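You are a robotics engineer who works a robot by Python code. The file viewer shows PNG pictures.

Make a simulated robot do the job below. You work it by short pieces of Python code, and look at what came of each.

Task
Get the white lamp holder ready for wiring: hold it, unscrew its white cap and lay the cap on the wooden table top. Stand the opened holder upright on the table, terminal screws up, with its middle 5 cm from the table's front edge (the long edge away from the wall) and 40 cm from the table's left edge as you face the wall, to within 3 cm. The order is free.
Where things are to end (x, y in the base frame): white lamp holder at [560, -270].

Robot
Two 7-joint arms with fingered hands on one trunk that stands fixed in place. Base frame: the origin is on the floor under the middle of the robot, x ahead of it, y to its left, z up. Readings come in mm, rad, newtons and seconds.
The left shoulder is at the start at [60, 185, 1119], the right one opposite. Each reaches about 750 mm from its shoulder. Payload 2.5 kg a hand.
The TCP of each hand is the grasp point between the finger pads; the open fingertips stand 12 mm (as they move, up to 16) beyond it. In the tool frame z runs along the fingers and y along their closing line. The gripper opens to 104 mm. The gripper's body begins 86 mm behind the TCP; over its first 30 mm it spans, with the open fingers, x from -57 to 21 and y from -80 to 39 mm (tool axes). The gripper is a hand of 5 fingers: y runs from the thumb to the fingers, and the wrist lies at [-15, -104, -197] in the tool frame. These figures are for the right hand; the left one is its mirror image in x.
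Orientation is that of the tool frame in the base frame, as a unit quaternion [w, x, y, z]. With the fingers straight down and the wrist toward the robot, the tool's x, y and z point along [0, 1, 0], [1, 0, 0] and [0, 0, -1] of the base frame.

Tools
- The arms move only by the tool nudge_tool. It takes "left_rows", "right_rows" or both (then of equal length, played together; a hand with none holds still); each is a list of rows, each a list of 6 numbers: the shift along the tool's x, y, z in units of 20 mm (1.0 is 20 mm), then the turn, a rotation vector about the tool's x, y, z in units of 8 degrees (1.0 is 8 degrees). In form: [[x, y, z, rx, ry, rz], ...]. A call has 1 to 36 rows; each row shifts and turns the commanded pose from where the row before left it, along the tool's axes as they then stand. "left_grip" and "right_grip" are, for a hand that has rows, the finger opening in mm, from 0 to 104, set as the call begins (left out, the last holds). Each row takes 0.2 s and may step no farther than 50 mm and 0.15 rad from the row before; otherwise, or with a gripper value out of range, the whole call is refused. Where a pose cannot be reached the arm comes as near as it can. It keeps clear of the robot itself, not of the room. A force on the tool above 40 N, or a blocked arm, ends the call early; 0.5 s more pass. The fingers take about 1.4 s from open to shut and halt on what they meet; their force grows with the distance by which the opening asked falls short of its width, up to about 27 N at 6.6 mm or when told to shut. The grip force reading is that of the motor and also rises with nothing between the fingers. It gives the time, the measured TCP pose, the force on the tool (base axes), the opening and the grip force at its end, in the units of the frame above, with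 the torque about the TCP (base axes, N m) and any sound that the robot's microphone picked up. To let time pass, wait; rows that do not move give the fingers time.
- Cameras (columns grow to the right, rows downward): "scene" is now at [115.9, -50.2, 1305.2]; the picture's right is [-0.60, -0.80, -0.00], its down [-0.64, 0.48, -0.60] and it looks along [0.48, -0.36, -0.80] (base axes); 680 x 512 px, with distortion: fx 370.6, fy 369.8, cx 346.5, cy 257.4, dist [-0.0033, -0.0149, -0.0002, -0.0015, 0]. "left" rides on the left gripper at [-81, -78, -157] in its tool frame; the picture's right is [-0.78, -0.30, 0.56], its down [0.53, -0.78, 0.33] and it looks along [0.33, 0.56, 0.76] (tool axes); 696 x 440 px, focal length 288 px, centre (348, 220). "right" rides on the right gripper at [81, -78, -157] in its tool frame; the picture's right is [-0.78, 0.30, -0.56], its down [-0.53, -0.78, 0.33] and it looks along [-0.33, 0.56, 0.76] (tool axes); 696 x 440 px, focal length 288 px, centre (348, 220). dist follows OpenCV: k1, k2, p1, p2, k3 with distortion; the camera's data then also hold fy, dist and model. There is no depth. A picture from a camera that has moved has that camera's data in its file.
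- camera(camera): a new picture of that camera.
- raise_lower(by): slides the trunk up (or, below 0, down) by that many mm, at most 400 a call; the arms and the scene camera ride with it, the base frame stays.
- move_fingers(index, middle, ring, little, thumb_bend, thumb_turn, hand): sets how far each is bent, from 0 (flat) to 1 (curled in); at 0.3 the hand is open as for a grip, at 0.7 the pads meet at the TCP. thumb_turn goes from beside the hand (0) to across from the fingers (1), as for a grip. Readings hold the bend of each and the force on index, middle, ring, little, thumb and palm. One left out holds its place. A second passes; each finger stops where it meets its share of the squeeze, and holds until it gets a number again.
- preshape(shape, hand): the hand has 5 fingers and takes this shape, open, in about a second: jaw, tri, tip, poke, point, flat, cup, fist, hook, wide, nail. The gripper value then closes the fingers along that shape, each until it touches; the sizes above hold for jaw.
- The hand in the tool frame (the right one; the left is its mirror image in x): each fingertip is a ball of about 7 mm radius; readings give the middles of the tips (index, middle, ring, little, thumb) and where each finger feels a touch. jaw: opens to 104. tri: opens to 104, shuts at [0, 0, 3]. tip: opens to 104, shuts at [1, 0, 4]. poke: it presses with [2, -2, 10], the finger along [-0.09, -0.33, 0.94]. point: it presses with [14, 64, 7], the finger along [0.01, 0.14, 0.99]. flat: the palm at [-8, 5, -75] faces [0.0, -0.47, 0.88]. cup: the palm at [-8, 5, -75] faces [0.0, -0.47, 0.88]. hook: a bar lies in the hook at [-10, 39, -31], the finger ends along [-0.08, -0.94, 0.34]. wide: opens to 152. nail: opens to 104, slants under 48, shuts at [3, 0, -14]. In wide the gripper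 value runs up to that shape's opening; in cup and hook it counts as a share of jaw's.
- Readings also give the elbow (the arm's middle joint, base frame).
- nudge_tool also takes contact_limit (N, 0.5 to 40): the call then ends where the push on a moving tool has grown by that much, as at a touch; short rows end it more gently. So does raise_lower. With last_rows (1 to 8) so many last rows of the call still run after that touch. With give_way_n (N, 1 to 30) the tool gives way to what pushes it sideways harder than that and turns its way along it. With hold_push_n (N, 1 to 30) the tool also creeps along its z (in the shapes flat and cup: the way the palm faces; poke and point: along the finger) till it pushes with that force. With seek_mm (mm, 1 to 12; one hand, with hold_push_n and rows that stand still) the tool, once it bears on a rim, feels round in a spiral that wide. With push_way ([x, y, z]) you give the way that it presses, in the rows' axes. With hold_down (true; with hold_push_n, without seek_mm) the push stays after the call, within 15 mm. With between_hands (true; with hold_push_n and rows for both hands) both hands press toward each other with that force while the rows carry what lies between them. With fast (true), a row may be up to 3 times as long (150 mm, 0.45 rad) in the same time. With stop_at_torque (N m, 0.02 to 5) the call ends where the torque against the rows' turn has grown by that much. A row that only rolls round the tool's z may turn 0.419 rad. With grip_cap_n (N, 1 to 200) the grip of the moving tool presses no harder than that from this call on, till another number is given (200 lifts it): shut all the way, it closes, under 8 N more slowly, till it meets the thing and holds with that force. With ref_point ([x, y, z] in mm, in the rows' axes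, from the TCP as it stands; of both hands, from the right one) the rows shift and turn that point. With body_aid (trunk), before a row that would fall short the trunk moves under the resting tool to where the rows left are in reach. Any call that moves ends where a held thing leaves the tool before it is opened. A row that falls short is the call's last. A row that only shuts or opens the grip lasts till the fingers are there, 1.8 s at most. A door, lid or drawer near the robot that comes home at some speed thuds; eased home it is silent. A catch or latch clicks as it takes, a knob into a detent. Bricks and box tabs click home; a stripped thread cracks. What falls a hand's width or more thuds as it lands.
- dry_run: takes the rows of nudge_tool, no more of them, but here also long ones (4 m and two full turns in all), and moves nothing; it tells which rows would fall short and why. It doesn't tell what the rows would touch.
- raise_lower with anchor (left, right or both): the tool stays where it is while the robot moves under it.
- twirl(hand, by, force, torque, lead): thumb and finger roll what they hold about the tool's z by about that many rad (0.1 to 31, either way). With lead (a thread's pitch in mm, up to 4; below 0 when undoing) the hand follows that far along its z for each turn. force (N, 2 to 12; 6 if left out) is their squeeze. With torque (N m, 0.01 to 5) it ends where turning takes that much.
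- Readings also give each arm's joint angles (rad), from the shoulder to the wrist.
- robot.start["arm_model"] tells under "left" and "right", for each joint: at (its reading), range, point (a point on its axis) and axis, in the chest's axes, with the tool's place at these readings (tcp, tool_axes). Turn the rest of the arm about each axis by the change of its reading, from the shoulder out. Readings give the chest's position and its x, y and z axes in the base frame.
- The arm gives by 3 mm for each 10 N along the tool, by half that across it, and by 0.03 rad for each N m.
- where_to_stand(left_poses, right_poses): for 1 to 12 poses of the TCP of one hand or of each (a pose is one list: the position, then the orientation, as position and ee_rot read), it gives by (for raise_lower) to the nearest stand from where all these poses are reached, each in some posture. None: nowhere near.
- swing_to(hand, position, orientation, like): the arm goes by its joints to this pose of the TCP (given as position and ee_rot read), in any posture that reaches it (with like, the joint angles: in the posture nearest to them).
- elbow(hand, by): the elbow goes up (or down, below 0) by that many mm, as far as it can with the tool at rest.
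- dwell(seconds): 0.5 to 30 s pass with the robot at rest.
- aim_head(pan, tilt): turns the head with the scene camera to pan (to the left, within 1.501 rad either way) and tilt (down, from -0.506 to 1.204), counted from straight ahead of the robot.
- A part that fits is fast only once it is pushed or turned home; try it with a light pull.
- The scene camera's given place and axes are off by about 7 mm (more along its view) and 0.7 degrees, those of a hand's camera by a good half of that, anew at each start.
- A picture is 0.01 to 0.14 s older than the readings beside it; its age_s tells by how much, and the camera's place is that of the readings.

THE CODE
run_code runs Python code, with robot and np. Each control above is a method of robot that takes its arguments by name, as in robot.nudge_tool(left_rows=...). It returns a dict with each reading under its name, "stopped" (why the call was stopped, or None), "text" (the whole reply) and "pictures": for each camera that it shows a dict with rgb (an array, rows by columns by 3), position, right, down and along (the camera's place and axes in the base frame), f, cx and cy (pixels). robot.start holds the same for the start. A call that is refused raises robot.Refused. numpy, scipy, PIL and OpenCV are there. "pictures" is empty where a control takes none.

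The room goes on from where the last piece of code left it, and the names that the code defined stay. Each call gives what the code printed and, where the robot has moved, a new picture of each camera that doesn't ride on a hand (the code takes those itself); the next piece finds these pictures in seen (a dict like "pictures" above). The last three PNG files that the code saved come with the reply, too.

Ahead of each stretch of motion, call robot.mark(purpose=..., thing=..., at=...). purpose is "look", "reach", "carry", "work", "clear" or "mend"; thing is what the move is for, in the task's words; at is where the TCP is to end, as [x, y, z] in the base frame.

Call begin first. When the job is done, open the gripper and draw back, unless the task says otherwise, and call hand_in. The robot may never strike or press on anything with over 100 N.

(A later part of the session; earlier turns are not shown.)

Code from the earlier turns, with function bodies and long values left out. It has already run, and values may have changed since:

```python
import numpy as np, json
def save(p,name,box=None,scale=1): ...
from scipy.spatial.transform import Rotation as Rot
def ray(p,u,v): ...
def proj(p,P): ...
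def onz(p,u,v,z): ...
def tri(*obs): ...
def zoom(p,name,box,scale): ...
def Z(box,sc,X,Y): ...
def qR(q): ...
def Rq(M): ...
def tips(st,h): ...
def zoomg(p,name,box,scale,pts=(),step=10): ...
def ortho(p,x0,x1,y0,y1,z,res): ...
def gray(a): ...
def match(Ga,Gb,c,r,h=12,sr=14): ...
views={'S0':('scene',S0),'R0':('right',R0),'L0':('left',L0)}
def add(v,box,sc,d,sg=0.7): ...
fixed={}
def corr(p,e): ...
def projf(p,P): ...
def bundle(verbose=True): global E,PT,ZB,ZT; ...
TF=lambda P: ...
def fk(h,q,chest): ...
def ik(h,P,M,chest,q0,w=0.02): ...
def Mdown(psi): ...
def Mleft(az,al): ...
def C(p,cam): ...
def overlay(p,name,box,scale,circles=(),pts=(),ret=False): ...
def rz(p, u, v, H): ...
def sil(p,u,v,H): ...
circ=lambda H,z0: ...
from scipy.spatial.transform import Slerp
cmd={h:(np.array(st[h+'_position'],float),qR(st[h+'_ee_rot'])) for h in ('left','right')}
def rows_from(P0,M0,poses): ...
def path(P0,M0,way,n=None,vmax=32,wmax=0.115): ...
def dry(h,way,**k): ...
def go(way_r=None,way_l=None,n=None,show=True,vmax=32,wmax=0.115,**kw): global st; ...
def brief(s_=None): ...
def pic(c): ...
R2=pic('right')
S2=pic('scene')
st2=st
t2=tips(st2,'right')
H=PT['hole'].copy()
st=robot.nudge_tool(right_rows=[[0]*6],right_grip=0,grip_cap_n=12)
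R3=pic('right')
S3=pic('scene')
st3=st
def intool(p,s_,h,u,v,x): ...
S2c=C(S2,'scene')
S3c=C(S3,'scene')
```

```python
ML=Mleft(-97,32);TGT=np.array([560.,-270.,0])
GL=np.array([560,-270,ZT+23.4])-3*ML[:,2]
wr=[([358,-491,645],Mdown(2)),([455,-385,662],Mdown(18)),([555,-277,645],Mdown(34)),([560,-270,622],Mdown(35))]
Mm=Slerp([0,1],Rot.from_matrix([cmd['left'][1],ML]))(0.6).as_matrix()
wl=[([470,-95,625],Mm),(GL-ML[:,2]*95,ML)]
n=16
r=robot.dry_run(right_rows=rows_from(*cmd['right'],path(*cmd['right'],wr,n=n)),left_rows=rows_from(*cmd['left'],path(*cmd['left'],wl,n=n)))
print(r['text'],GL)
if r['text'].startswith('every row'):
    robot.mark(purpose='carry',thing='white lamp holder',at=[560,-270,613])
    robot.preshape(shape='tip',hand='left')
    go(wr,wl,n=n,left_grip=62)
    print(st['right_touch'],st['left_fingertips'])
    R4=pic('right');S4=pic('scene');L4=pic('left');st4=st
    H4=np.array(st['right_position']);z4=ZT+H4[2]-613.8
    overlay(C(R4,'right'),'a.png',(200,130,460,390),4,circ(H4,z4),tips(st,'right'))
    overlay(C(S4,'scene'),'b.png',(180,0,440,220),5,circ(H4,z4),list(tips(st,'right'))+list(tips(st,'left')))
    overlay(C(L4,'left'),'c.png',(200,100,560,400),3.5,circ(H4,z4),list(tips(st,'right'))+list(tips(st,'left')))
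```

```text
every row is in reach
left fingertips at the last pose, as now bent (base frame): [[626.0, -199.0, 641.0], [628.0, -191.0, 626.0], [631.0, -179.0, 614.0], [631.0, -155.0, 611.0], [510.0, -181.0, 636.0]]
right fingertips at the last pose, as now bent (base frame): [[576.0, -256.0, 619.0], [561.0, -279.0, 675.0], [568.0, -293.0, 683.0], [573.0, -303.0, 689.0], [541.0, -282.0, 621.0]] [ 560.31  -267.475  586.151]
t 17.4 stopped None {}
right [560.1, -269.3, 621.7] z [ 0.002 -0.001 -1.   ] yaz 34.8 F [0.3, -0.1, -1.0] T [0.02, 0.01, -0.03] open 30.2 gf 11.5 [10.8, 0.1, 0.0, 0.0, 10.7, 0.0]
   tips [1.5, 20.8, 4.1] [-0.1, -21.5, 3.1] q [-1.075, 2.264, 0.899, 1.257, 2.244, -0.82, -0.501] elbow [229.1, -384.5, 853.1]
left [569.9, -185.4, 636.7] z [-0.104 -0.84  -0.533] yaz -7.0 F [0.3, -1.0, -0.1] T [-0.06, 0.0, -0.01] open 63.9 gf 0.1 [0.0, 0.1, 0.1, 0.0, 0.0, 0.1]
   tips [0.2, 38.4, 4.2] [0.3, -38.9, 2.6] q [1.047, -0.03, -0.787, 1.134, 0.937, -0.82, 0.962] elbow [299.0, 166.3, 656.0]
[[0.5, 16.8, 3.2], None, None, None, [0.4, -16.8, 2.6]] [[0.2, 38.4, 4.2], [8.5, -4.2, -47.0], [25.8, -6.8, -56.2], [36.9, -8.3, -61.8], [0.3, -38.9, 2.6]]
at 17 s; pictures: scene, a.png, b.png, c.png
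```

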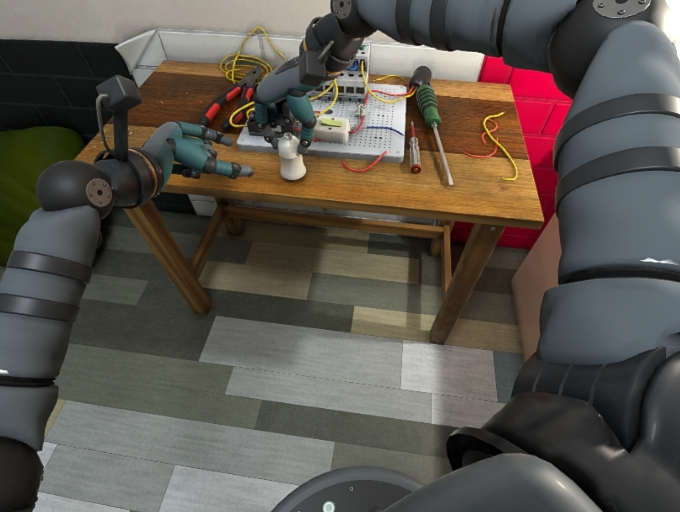

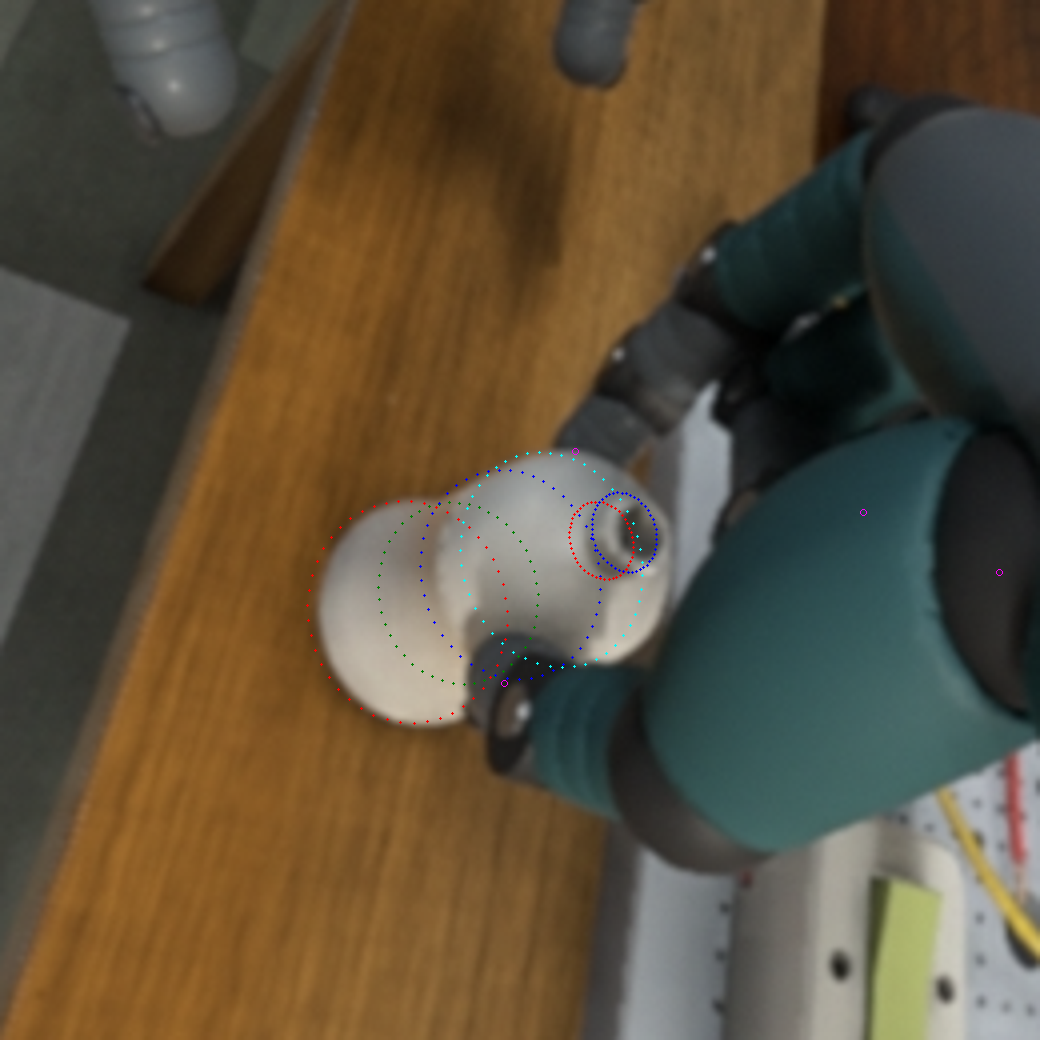

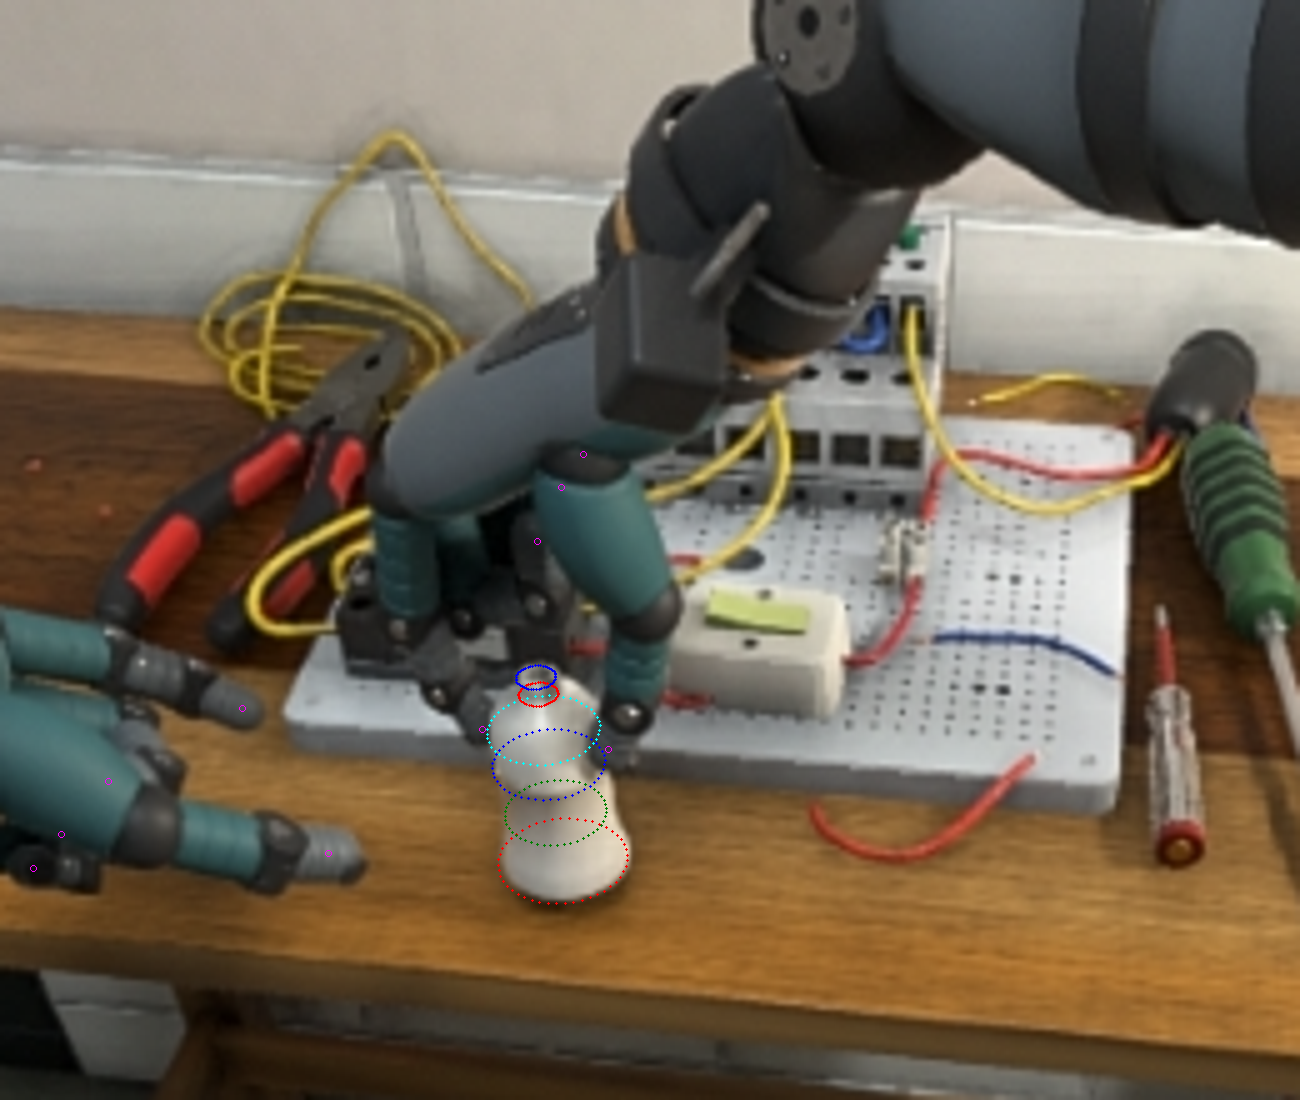

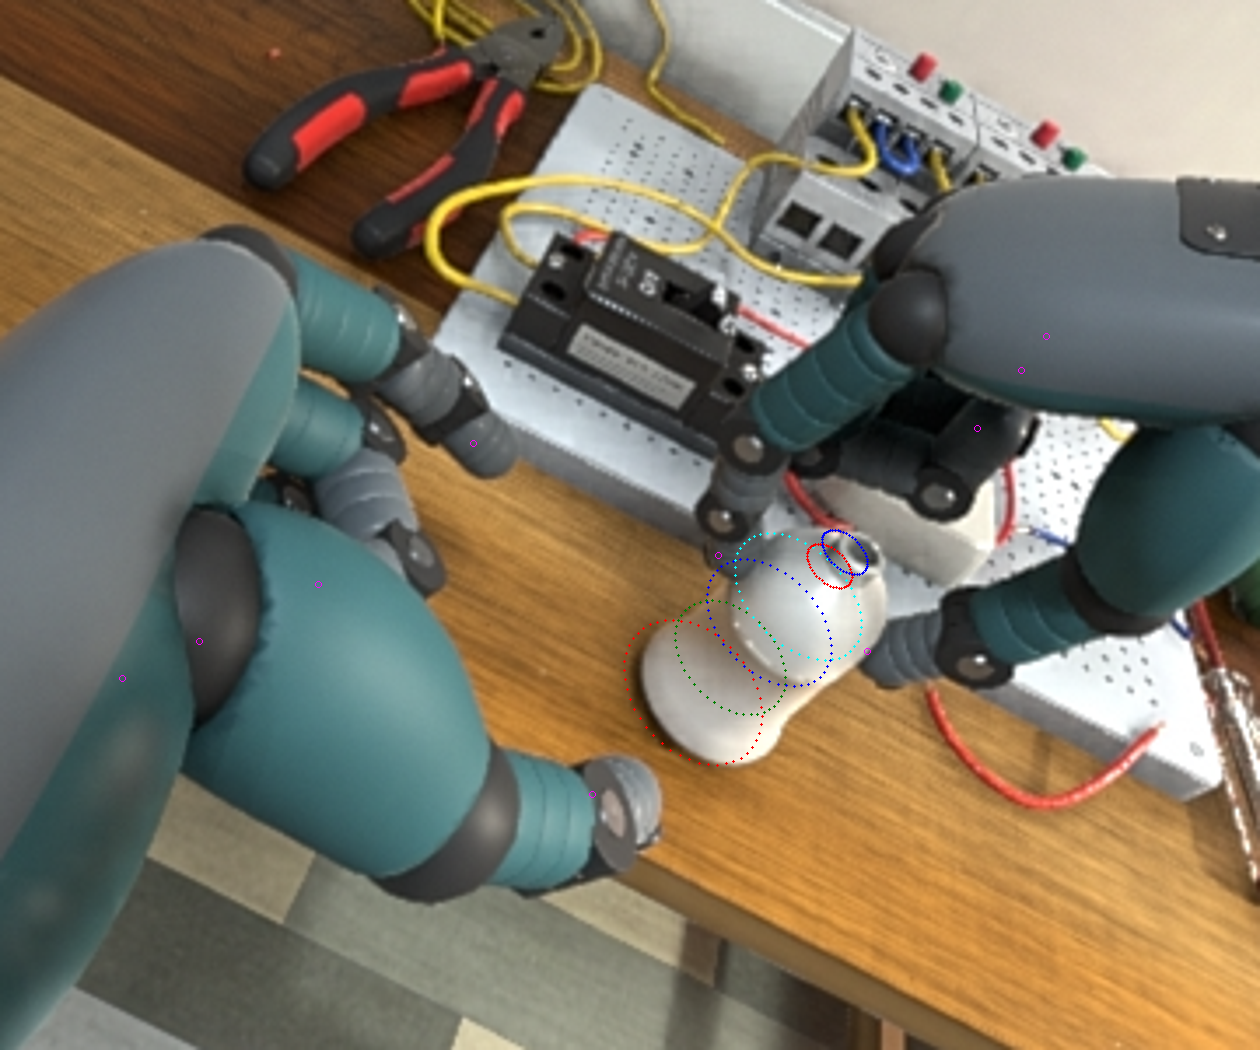

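```python
robot.mark(purpose='carry',thing='white lamp holder',at=[560,-270,613])
go([([560,-270,610.5],Mdown(35))],n=6,contact_limit=2.0)
print(st['text'])
L5=pic('left');R5=pic('right');st5=st
zoom(L5,'a.png',(340,200,520,350),7)
```

```text
t 19.3 stopped stopped in row 6 (right hand): the force on the tool changed by as much as was asked; the commanded pose now lies on the row's line, as far along as the tool got {}
right [559.7, -270.8, 614.0] z [ 0.002 -0.001 -1.   ] yaz 34.8 F [0.6, -0.4, 0.2] T [0.0, 0.0, 0.0] open 30.2 gf 11.9 [10.8, 0.0, 0.0, 0.1, 11.0, 0.1]
   tips [1.5, 20.8, 4.1] [-0.1, -21.5, 3.1] q [-1.056, 2.285, 0.822, 1.258, 2.313, -0.775, -0.538] elbow [231.8, -380.5, 857.4]
left [569.7, -185.6, 636.8] z [-0.104 -0.84  -0.533] yaz -7.0 F [0.2, 0.0, -0.3] T [-0.01, -0.01, 0.0] open 63.9 gf 0.0 [0.0, 0.1, 0.0, 0.0, 0.1, 0.0]
   tips [0.2, 38.4, 4.2] [0.3, -38.9, 2.6] q [1.051, -0.03, -0.785, 1.136, 0.939, -0.822, 0.963] elbow [300.1, 161.5, 651.3]
clock: 19.3
left_position: [569.7, -185.6, 636.8]
left_ee_rot: [0.32, 0.656, 0.58, -0.362]
left_contact_force: [0.2, 0.0, -0.3]
left_wrist_torque: [-0.01, -0.01, 0.0]
left_opening: 63.9
left_gripper_force: 0.0
left_shape: tip
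left_bend: [0.46, 0.93, 0.95, 0.96, 0.44, 1.0]
left_finger forces: [0.0, 0.1, 0.0, 0.0, 0.1, 0.0]
left_fingertips: [[0.2, 38.4, 4.2], [8.5, -4.2, -47.0], [25.8, -6.8, -56.2], [36.9, -8.3, -61.8], [0.3, -38.9, 2.6]]
left_joint angles: [1.051, -0.03, -0.785, 1.136, 0.939, -0.822, 0.963]
left_elbow: [300.1, 161.5, 651.3]
right_position: [559.7, -270.8, 614.0]
right_ee_rot: [0.001, 0.463, 0.886, 0.0]
right_contact_force: [0.6, -0.4, 0.2]
right_wrist_torque: [0.0, 0.0, 0.0]
right_opening: 30.2
right_gripper_force: 11.9
right_shape: tip
right_bend: [0.59, 1.0, 1.0, 1.0, 0.58, 1.0]
right_finger forces: [10.8, 0.0, 0.0, 0.1, 11.0, 0.1]
right_fingertips: [[1.5, 20.8, 4.1], [-8.8, -2.2, -58.8], [-24.4, -4.1, -67.2], [-36.7, -6.1, -71.0], [-0.1, -21.5, 3.1]]
right_touch: [[0.7, 16.4, 4.1], -, -, -, [0.4, -17.3, 3.1]]
right_joint angles: [-1.056, 2.285, 0.822, 1.258, 2.313, -0.775, -0.538]
right_elbow: [231.8, -380.5, 857.4]
right joints allow a turn about the tool's z of: [1.571, -0.349]
trunk travel left (down, up): [-334.0, 516.0]
chest position: [3.4, -1.3, 778.0]
chest axes: [[1.0, 0.0, -0.0045], [0.0, 1.0, 0.0019], [0.0045, -0.0019, 1.0]]
head pan, tilt: [-0.641, 0.927]
stopped in row 6 (right hand): the force on the tool changed by as much as was asked; the commanded pose now lies on the row's line, as far along as the tool got
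at 19 s; pictures: scene, a.png
```

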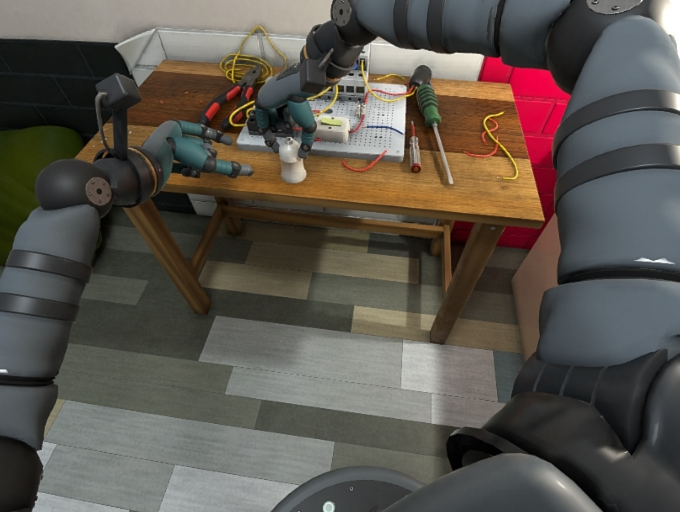

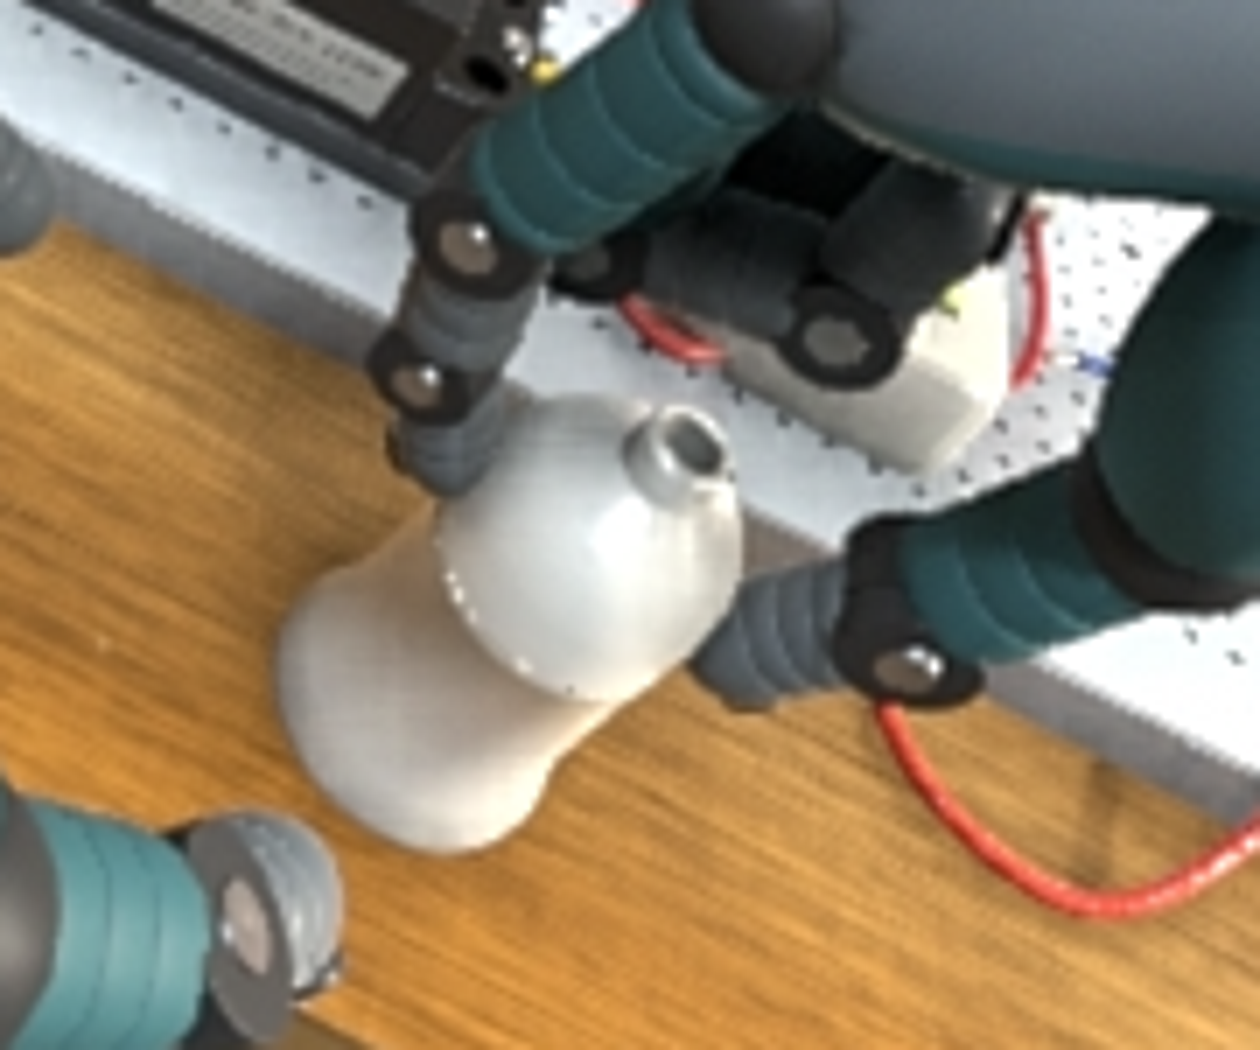

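```python
HX=np.array([560.0,-271.2,0])
GL=np.array([HX[0],HX[1],ZT+23.4])-3*ML[:,2]
print(dry('left',[(GL,ML)])['text'])
for p in (55,60,65,70): print(p,dry('right',[(cmd['right'][0],Mdown(p))])['text'].split('\n')[0])
robot.mark(purpose='reach',thing='white lamp holder',at=[float(x) for x in GL])
go(None,[(GL-ML[:,2]*14,ML)],n=6,left_grip=54)
L6=pic('left');R6=pic('right');S6=pic('scene');st6=st
TT=list(tips(st,'right'))+list(tips(st,'left'))
overlay(C(R6,'right'),'a.png',(200,130,460,390),4,circ(HX,ZT),TT)
overlay(C(S6,'scene'),'b.png',(180,60,360,220),7,circ(HX,ZT),TT)
overlay(C(L6,'left'),'c.png',(250,130,510,390),4,circ(HX,ZT),TT)
```

```text
every row is in reach
left fingertips at the last pose, as now bent (base frame): [[596.0, -275.0, 585.0], [561.0, -222.0, 604.0], [560.0, -206.0, 595.0], [560.0, -195.0, 588.0], [520.0, -265.0, 585.0]]
55 every row is in reach
60 every row is in reach
65 right hand would fall short: row 6 (row 6: joint 1, 5 at its end (1 is at the shoulder); short by 2.0 mm and 0.07 rad; another posture of the arm reaches the last pose; with body_aid the robot looks for a place from which the rows are in reach)
70 right hand would fall short: row 6, 7 (row 6: joint 1, 5 at its end (1 is at the shoulder); short by 2.0 mm and 0.087 rad; another posture of the arm reaches the last pose; with body_aid the robot looks for a place from which the rows are in reach)
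t 21.0 stopped None {}
right [559.7, -270.7, 614.0] z [ 0.002 -0.001 -1.   ] yaz 34.8 F [-0.3, 0.2, 1.5] T [0.01, 0.01, -0.02] open 30.2 gf 11.8 [10.9, 0.0, 0.0, 0.0, 11.0, 0.1]
   tips [1.5, 20.8, 4.1] [-0.1, -21.5, 3.1] q [-1.084, 2.269, 0.871, 1.262, 2.267, -0.785, -0.517] elbow [230.0, -382.1, 853.5]
left [562.4, -255.5, 593.7] z [-0.106 -0.839 -0.533] yaz -7.1 F [-0.9, 0.2, -0.6] T [0.02, -0.02, 0.03] open 53.1 gf 0.0 [0.1, 0.1, 0.1, 0.0, 0.1, 0.0]
   tips [0.0, 34.1, 4.2] [0.4, -34.9, 3.3] q [1.173, -0.162, -1.164, 0.845, 1.08, -0.503, 1.082] elbow [304.2, 122.5, 685.5]
at 21 s; pictures: scene, a.png, b.png, c.png
```

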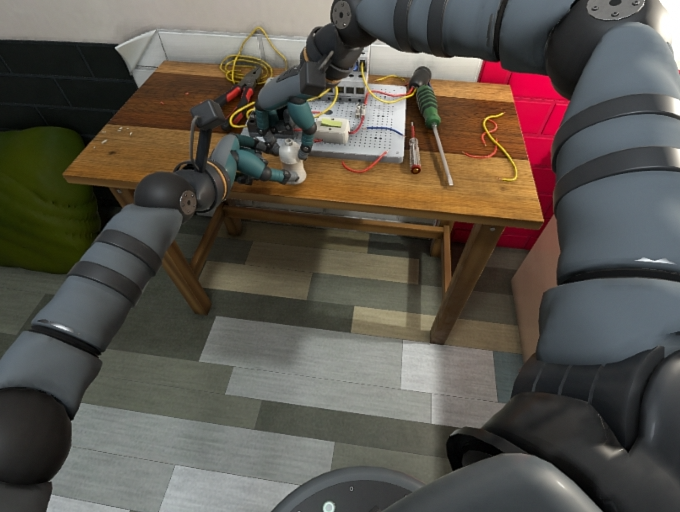

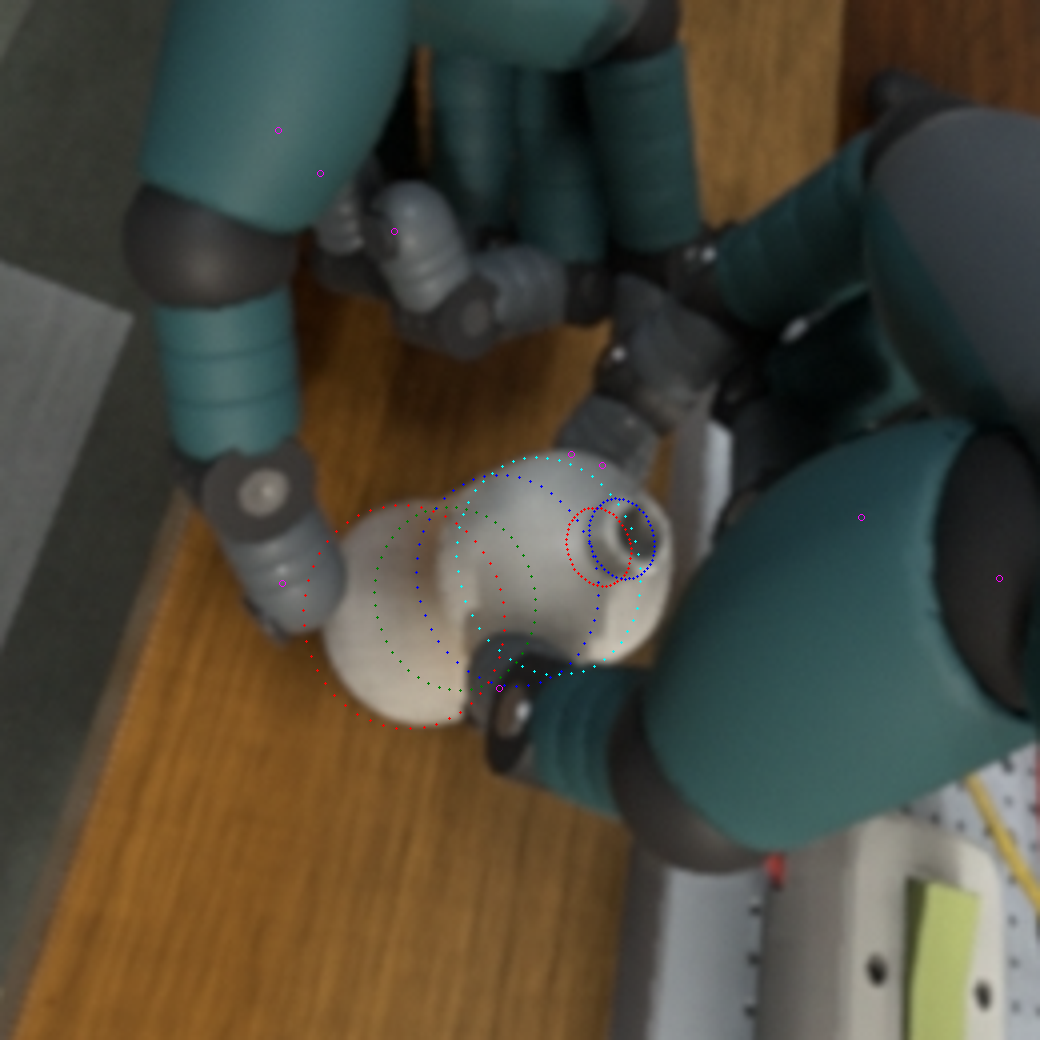

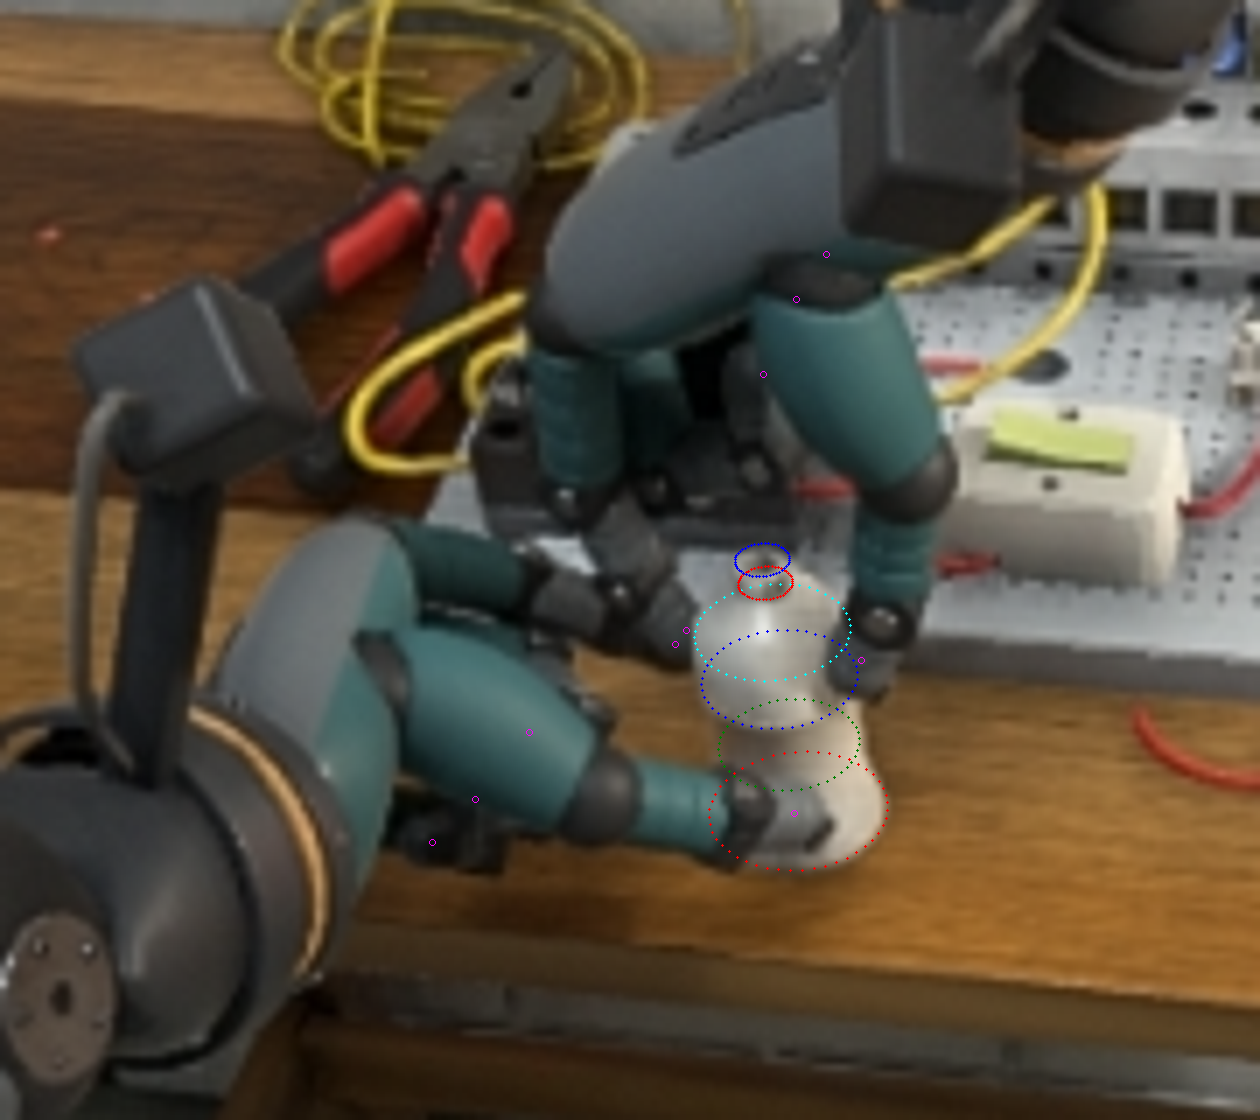

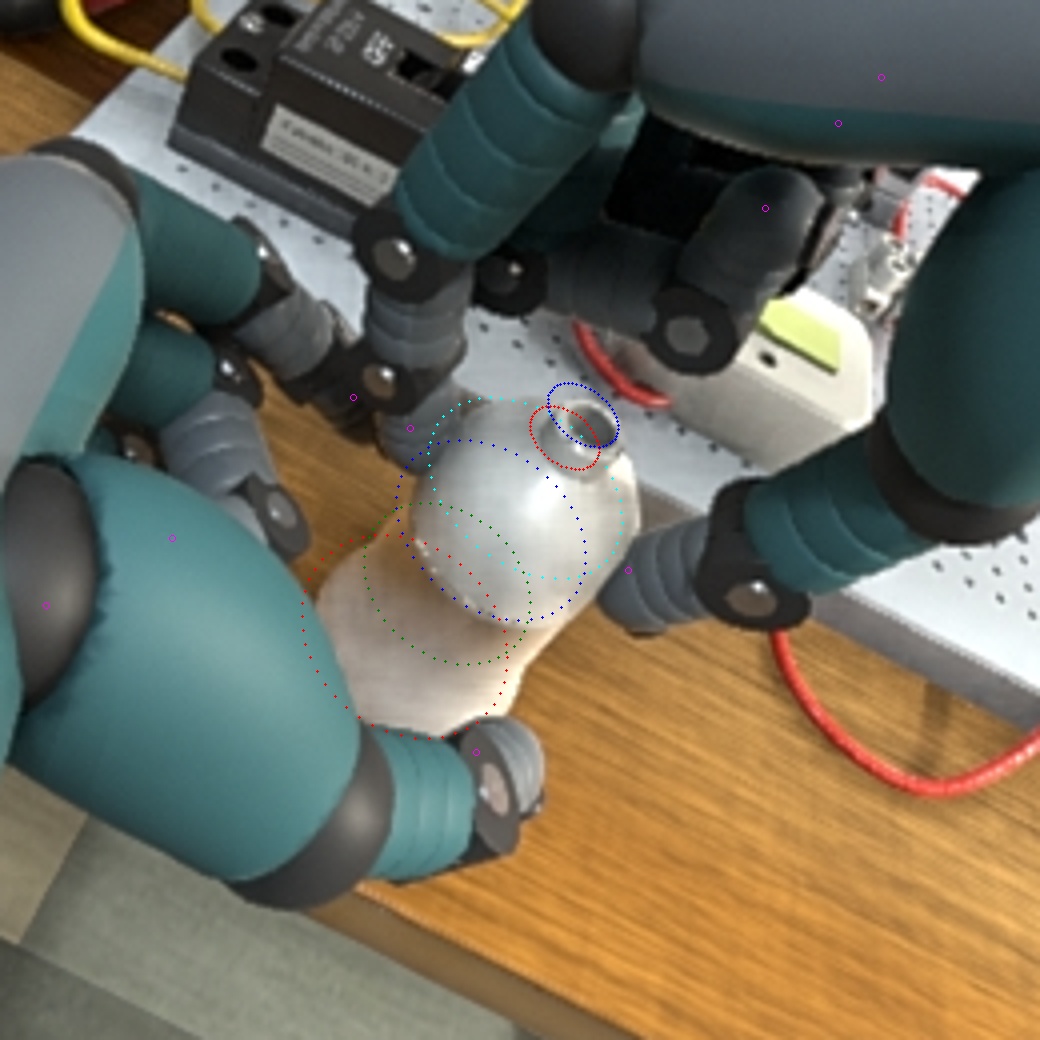

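```python
GL2=GL+np.array([-0.3,-1.0,-0.4])
go(None,[(GL2,ML)],n=4,contact_limit=4.0)
if not st['stopped']:
    st=robot.nudge_tool(left_rows=[[0]*6],left_grip=0,grip_cap_n=22)
    print(st['text'])
L7=pic('left');R7=pic('right');S7=pic('scene');st7=st
zoom(R7,'a.png',(200,130,460,390),4)
zoom(S7,'b.png',(200,100,340,210),9)
zoom(L7,'c.png',(250,130,510,390),4)
```

```text
t 22.9 stopped None {}
right [559.7, -270.7, 614.0] z [ 0.002 -0.001 -1.   ] yaz 34.8 F [0.1, -0.2, -0.1] T [0.0, -0.02, -0.04] open 30.2 gf 11.9 [10.9, 0.0, 0.0, 0.0, 10.8, 0.1]
   tips [1.5, 20.8, 4.1] [-0.1, -21.5, 3.1] q [-1.086, 2.269, 0.871, 1.262, 2.267, -0.784, -0.517] elbow [230.0, -382.1, 853.5]
left [558.6, -269.2, 587.3] z [-0.106 -0.839 -0.533] yaz -7.1 F [-0.8, -0.1, 0.0] T [0.0, -0.04, 0.02] open 53.2 gf 0.0 [0.0, 0.0, 0.0, 0.1, 0.1, 0.0]
   tips [0.0, 34.1, 4.2] [0.4, -34.9, 3.3] q [1.229, -0.199, -1.314, 0.77, 1.189, -0.414, 1.119] elbow [307.4, 113.0, 698.1]
clock: 24.8
left_position: [558.6, -269.3, 587.4]
left_ee_rot: [0.32, 0.656, 0.579, -0.363]
left_contact_force: [0.7, 0.8, 0.4]
left_mean force: [0.19, -0.01, 0.07]
left_wrist_torque: [-0.03, -0.03, -0.01]
left_opening: 27.6
left_gripper_force: 22.0
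left_shape: tip
left_bend: [0.59, 0.96, 0.98, 0.99, 0.59, 1.0]
left_finger forces: [22.0, 0.1, 0.0, 0.1, 21.1, 0.1]
left_fingertips: [[-0.4, 21.1, 4.2], [8.8, -4.3, -51.5], [26.0, -7.6, -60.0], [36.5, -7.4, -65.6], [0.0, -20.9, 2.5]]
left_touch: [[0.2, 18.9, 3.8], -, -, -, [-0.1, -17.5, 2.6]]
left_joint angles: [1.229, -0.201, -1.314, 0.768, 1.189, -0.414, 1.117]
left_elbow: [306.7, 110.2, 694.5]
right_position: [559.6, -270.6, 614.4]
right_ee_rot: [0.0, 0.463, 0.886, -0.001]
right_contact_force: [-0.2, 0.6, -0.1]
right_mean force: [-0.38, 0.08, 0.52]
right_wrist_torque: [0.01, 0.0, -0.02]
right_opening: 30.2
right_gripper_force: 11.5
right_shape: tip
right_bend: [0.59, 1.0, 1.0, 1.0, 0.58, 1.0]
right_finger forces: [10.5, 0.0, 0.1, 0.0, 11.0, 0.1]
right_fingertips: [[1.5, 20.8, 4.1], [-8.8, -2.2, -58.8], [-24.4, -4.1, -67.2], [-36.7, -6.1, -71.0], [0.9, -21.8, 3.0]]
right_touch: [[0.8, 15.7, 4.5], -, -, -, [0.0, -17.0, 3.1]]
right_joint angles: [-1.084, 2.271, 0.871, 1.262, 2.267, -0.785, -0.517]
right_elbow: [230.0, -382.1, 853.5]
left joints allow a turn about the tool's z of: [0.0, -0.524]
trunk travel left (down, up): [-334.0, 516.0]
chest position: [3.6, -2.8, 780.4]
chest axes: [[1.0, 0.0, -0.0045], [0.0, 1.0, 0.0023], [0.0045, -0.0023, 1.0]]
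head pan, tilt: [-0.641, 0.927]
at 25 s; pictures: scene, a.png, b.png, c.png
```

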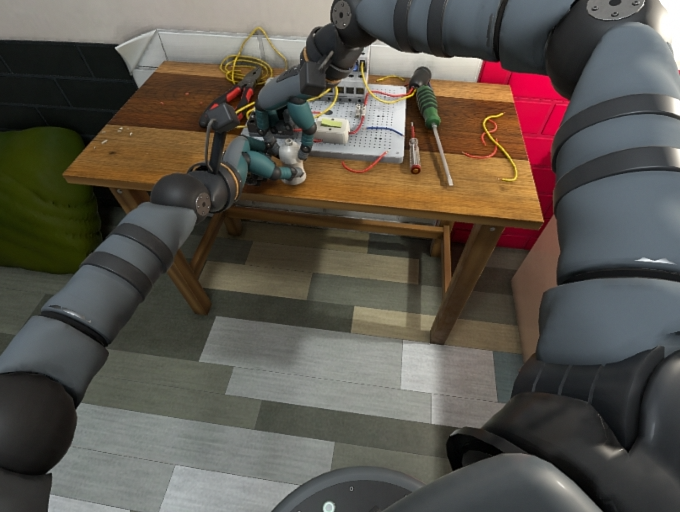

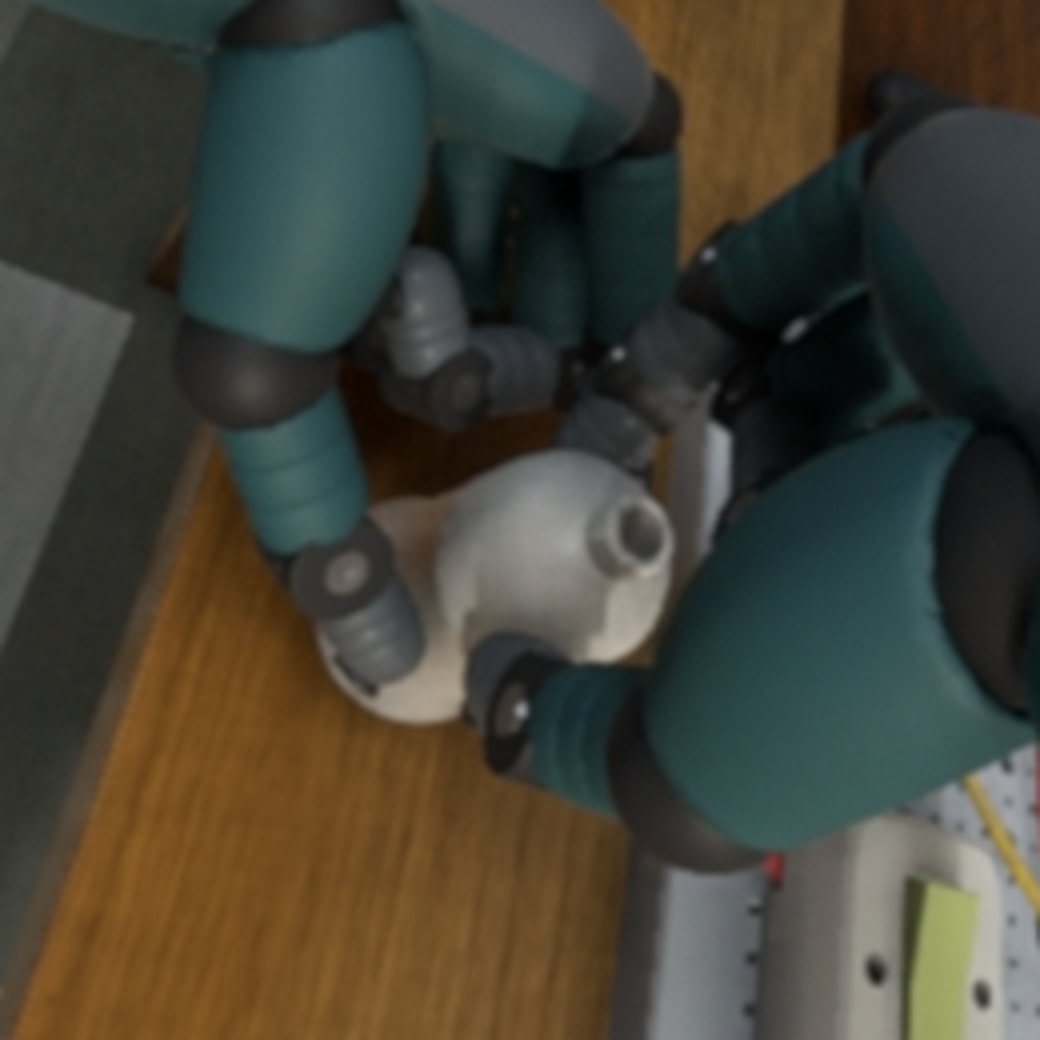

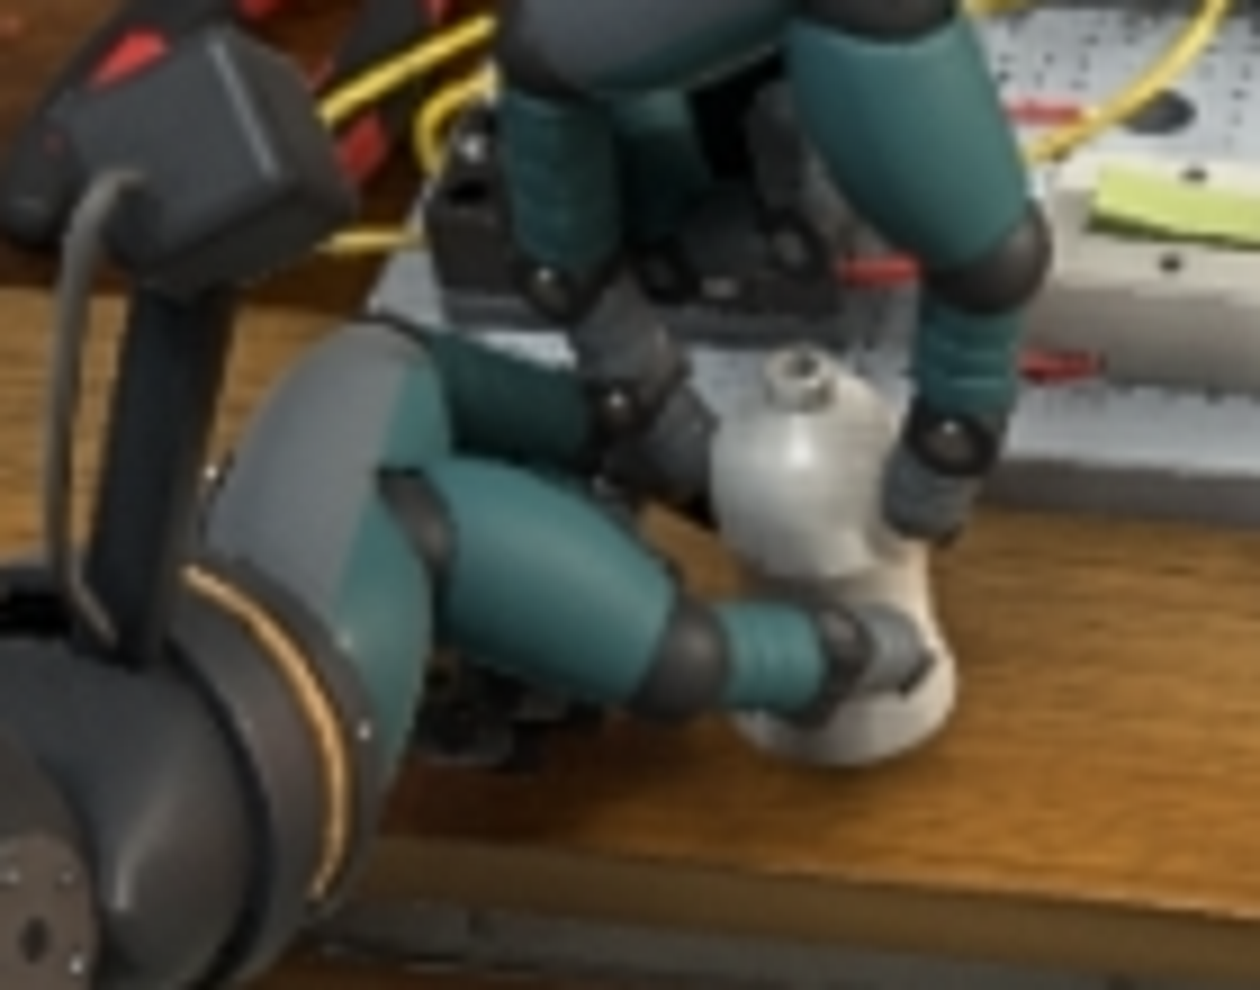

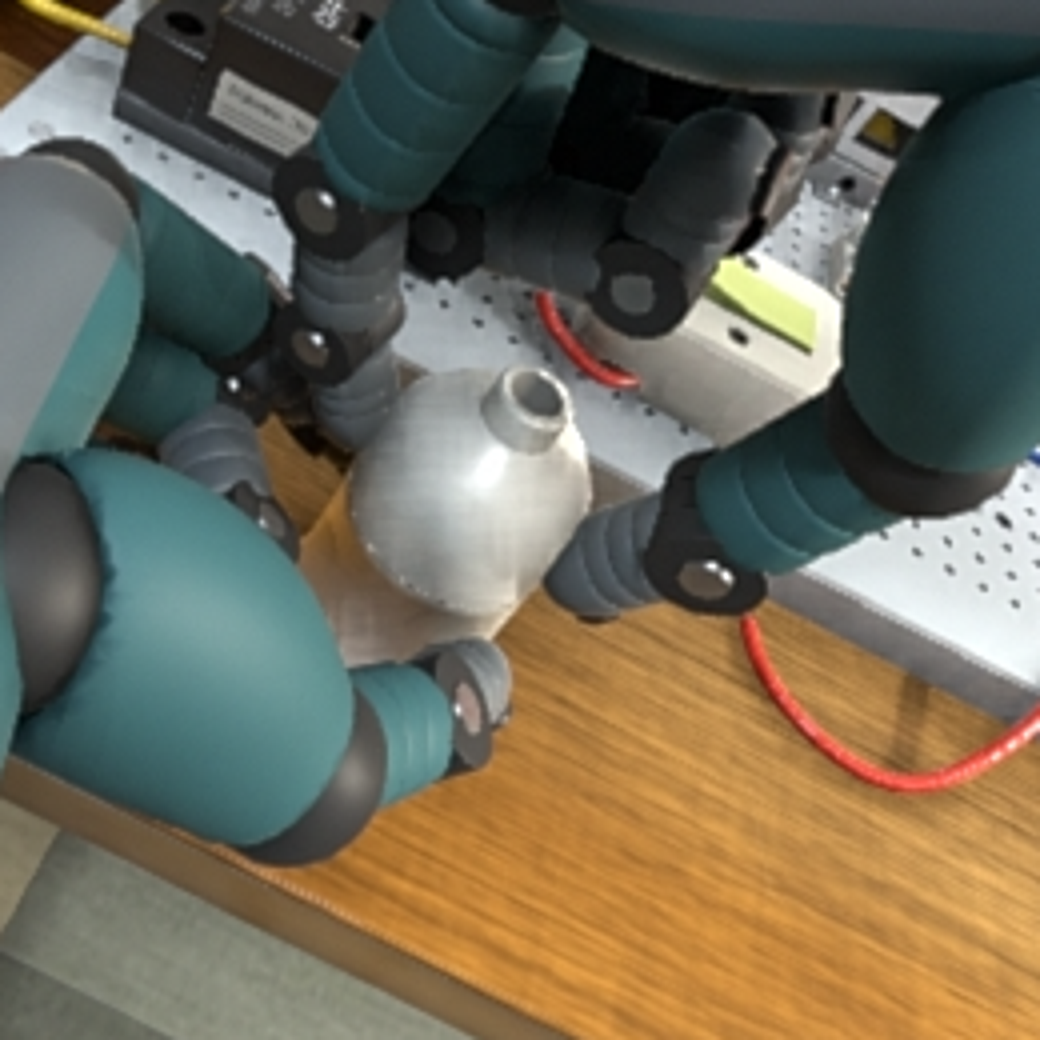

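```python
robot.mark(purpose='work',thing='white cap',at=[560,-271,614])
rows=[[0]*6]*2+[[0,0,0,0,0,-0.45]]*6+[[0]*6]*2
st=robot.nudge_tool(right_rows=rows,right_grip=0,grip_cap_n=18,stop_at_torque=0.8)
brief();print(st['text'].split('head pan')[1]);print(st['right_touch'],st['left_touch'])
L8=pic('left');R8=pic('right');st8=st
zoom(R8,'a.png',(200,130,460,390),4)
zoom(L8,'c.png',(250,130,510,390),4)
```

```text
t 27.1 stopped None {}
right [560.5, -268.6, 613.9] z [-0.003  0.005 -1.   ] yaz 56.8 F [0.1, -0.7, 2.2] T [-0.02, 0.01, 0.0] open 30.3 gf 18.6 [16.2, 0.0, 0.0, 0.0, 17.2, 0.0]
   tips [2.4, 20.4, 4.1] [-0.5, -22.6, 1.4] q [-1.154, 2.414, 0.785, 0.935, 2.724, -1.058, -1.175] elbow [261.5, -354.0, 849.3]
left [559.6, -268.8, 586.2] z [-0.104 -0.84  -0.533] yaz -7.0 F [-0.2, 1.3, 0.2] T [0.0, 0.01, 0.0] open 26.4 gf 22.4 [21.3, 0.0, 0.0, 0.0, 21.5, 0.0]
   tips [-0.4, 21.1, 4.2] [0.0, -20.9, 2.5] q [1.23, -0.199, -1.312, 0.77, 1.189, -0.415, 1.119] elbow [307.3, 110.6, 697.5]
, tilt: [-0.641, 0.927]
[[3.7, 15.8, 3.7], None, None, None, [-1.2, -17.3, 2.6]] [[-0.7, 17.0, 4.5], None, None, None, [0.0, -17.0, 2.6]]
at 27 s; pictures: scene, a.png, c.png
```

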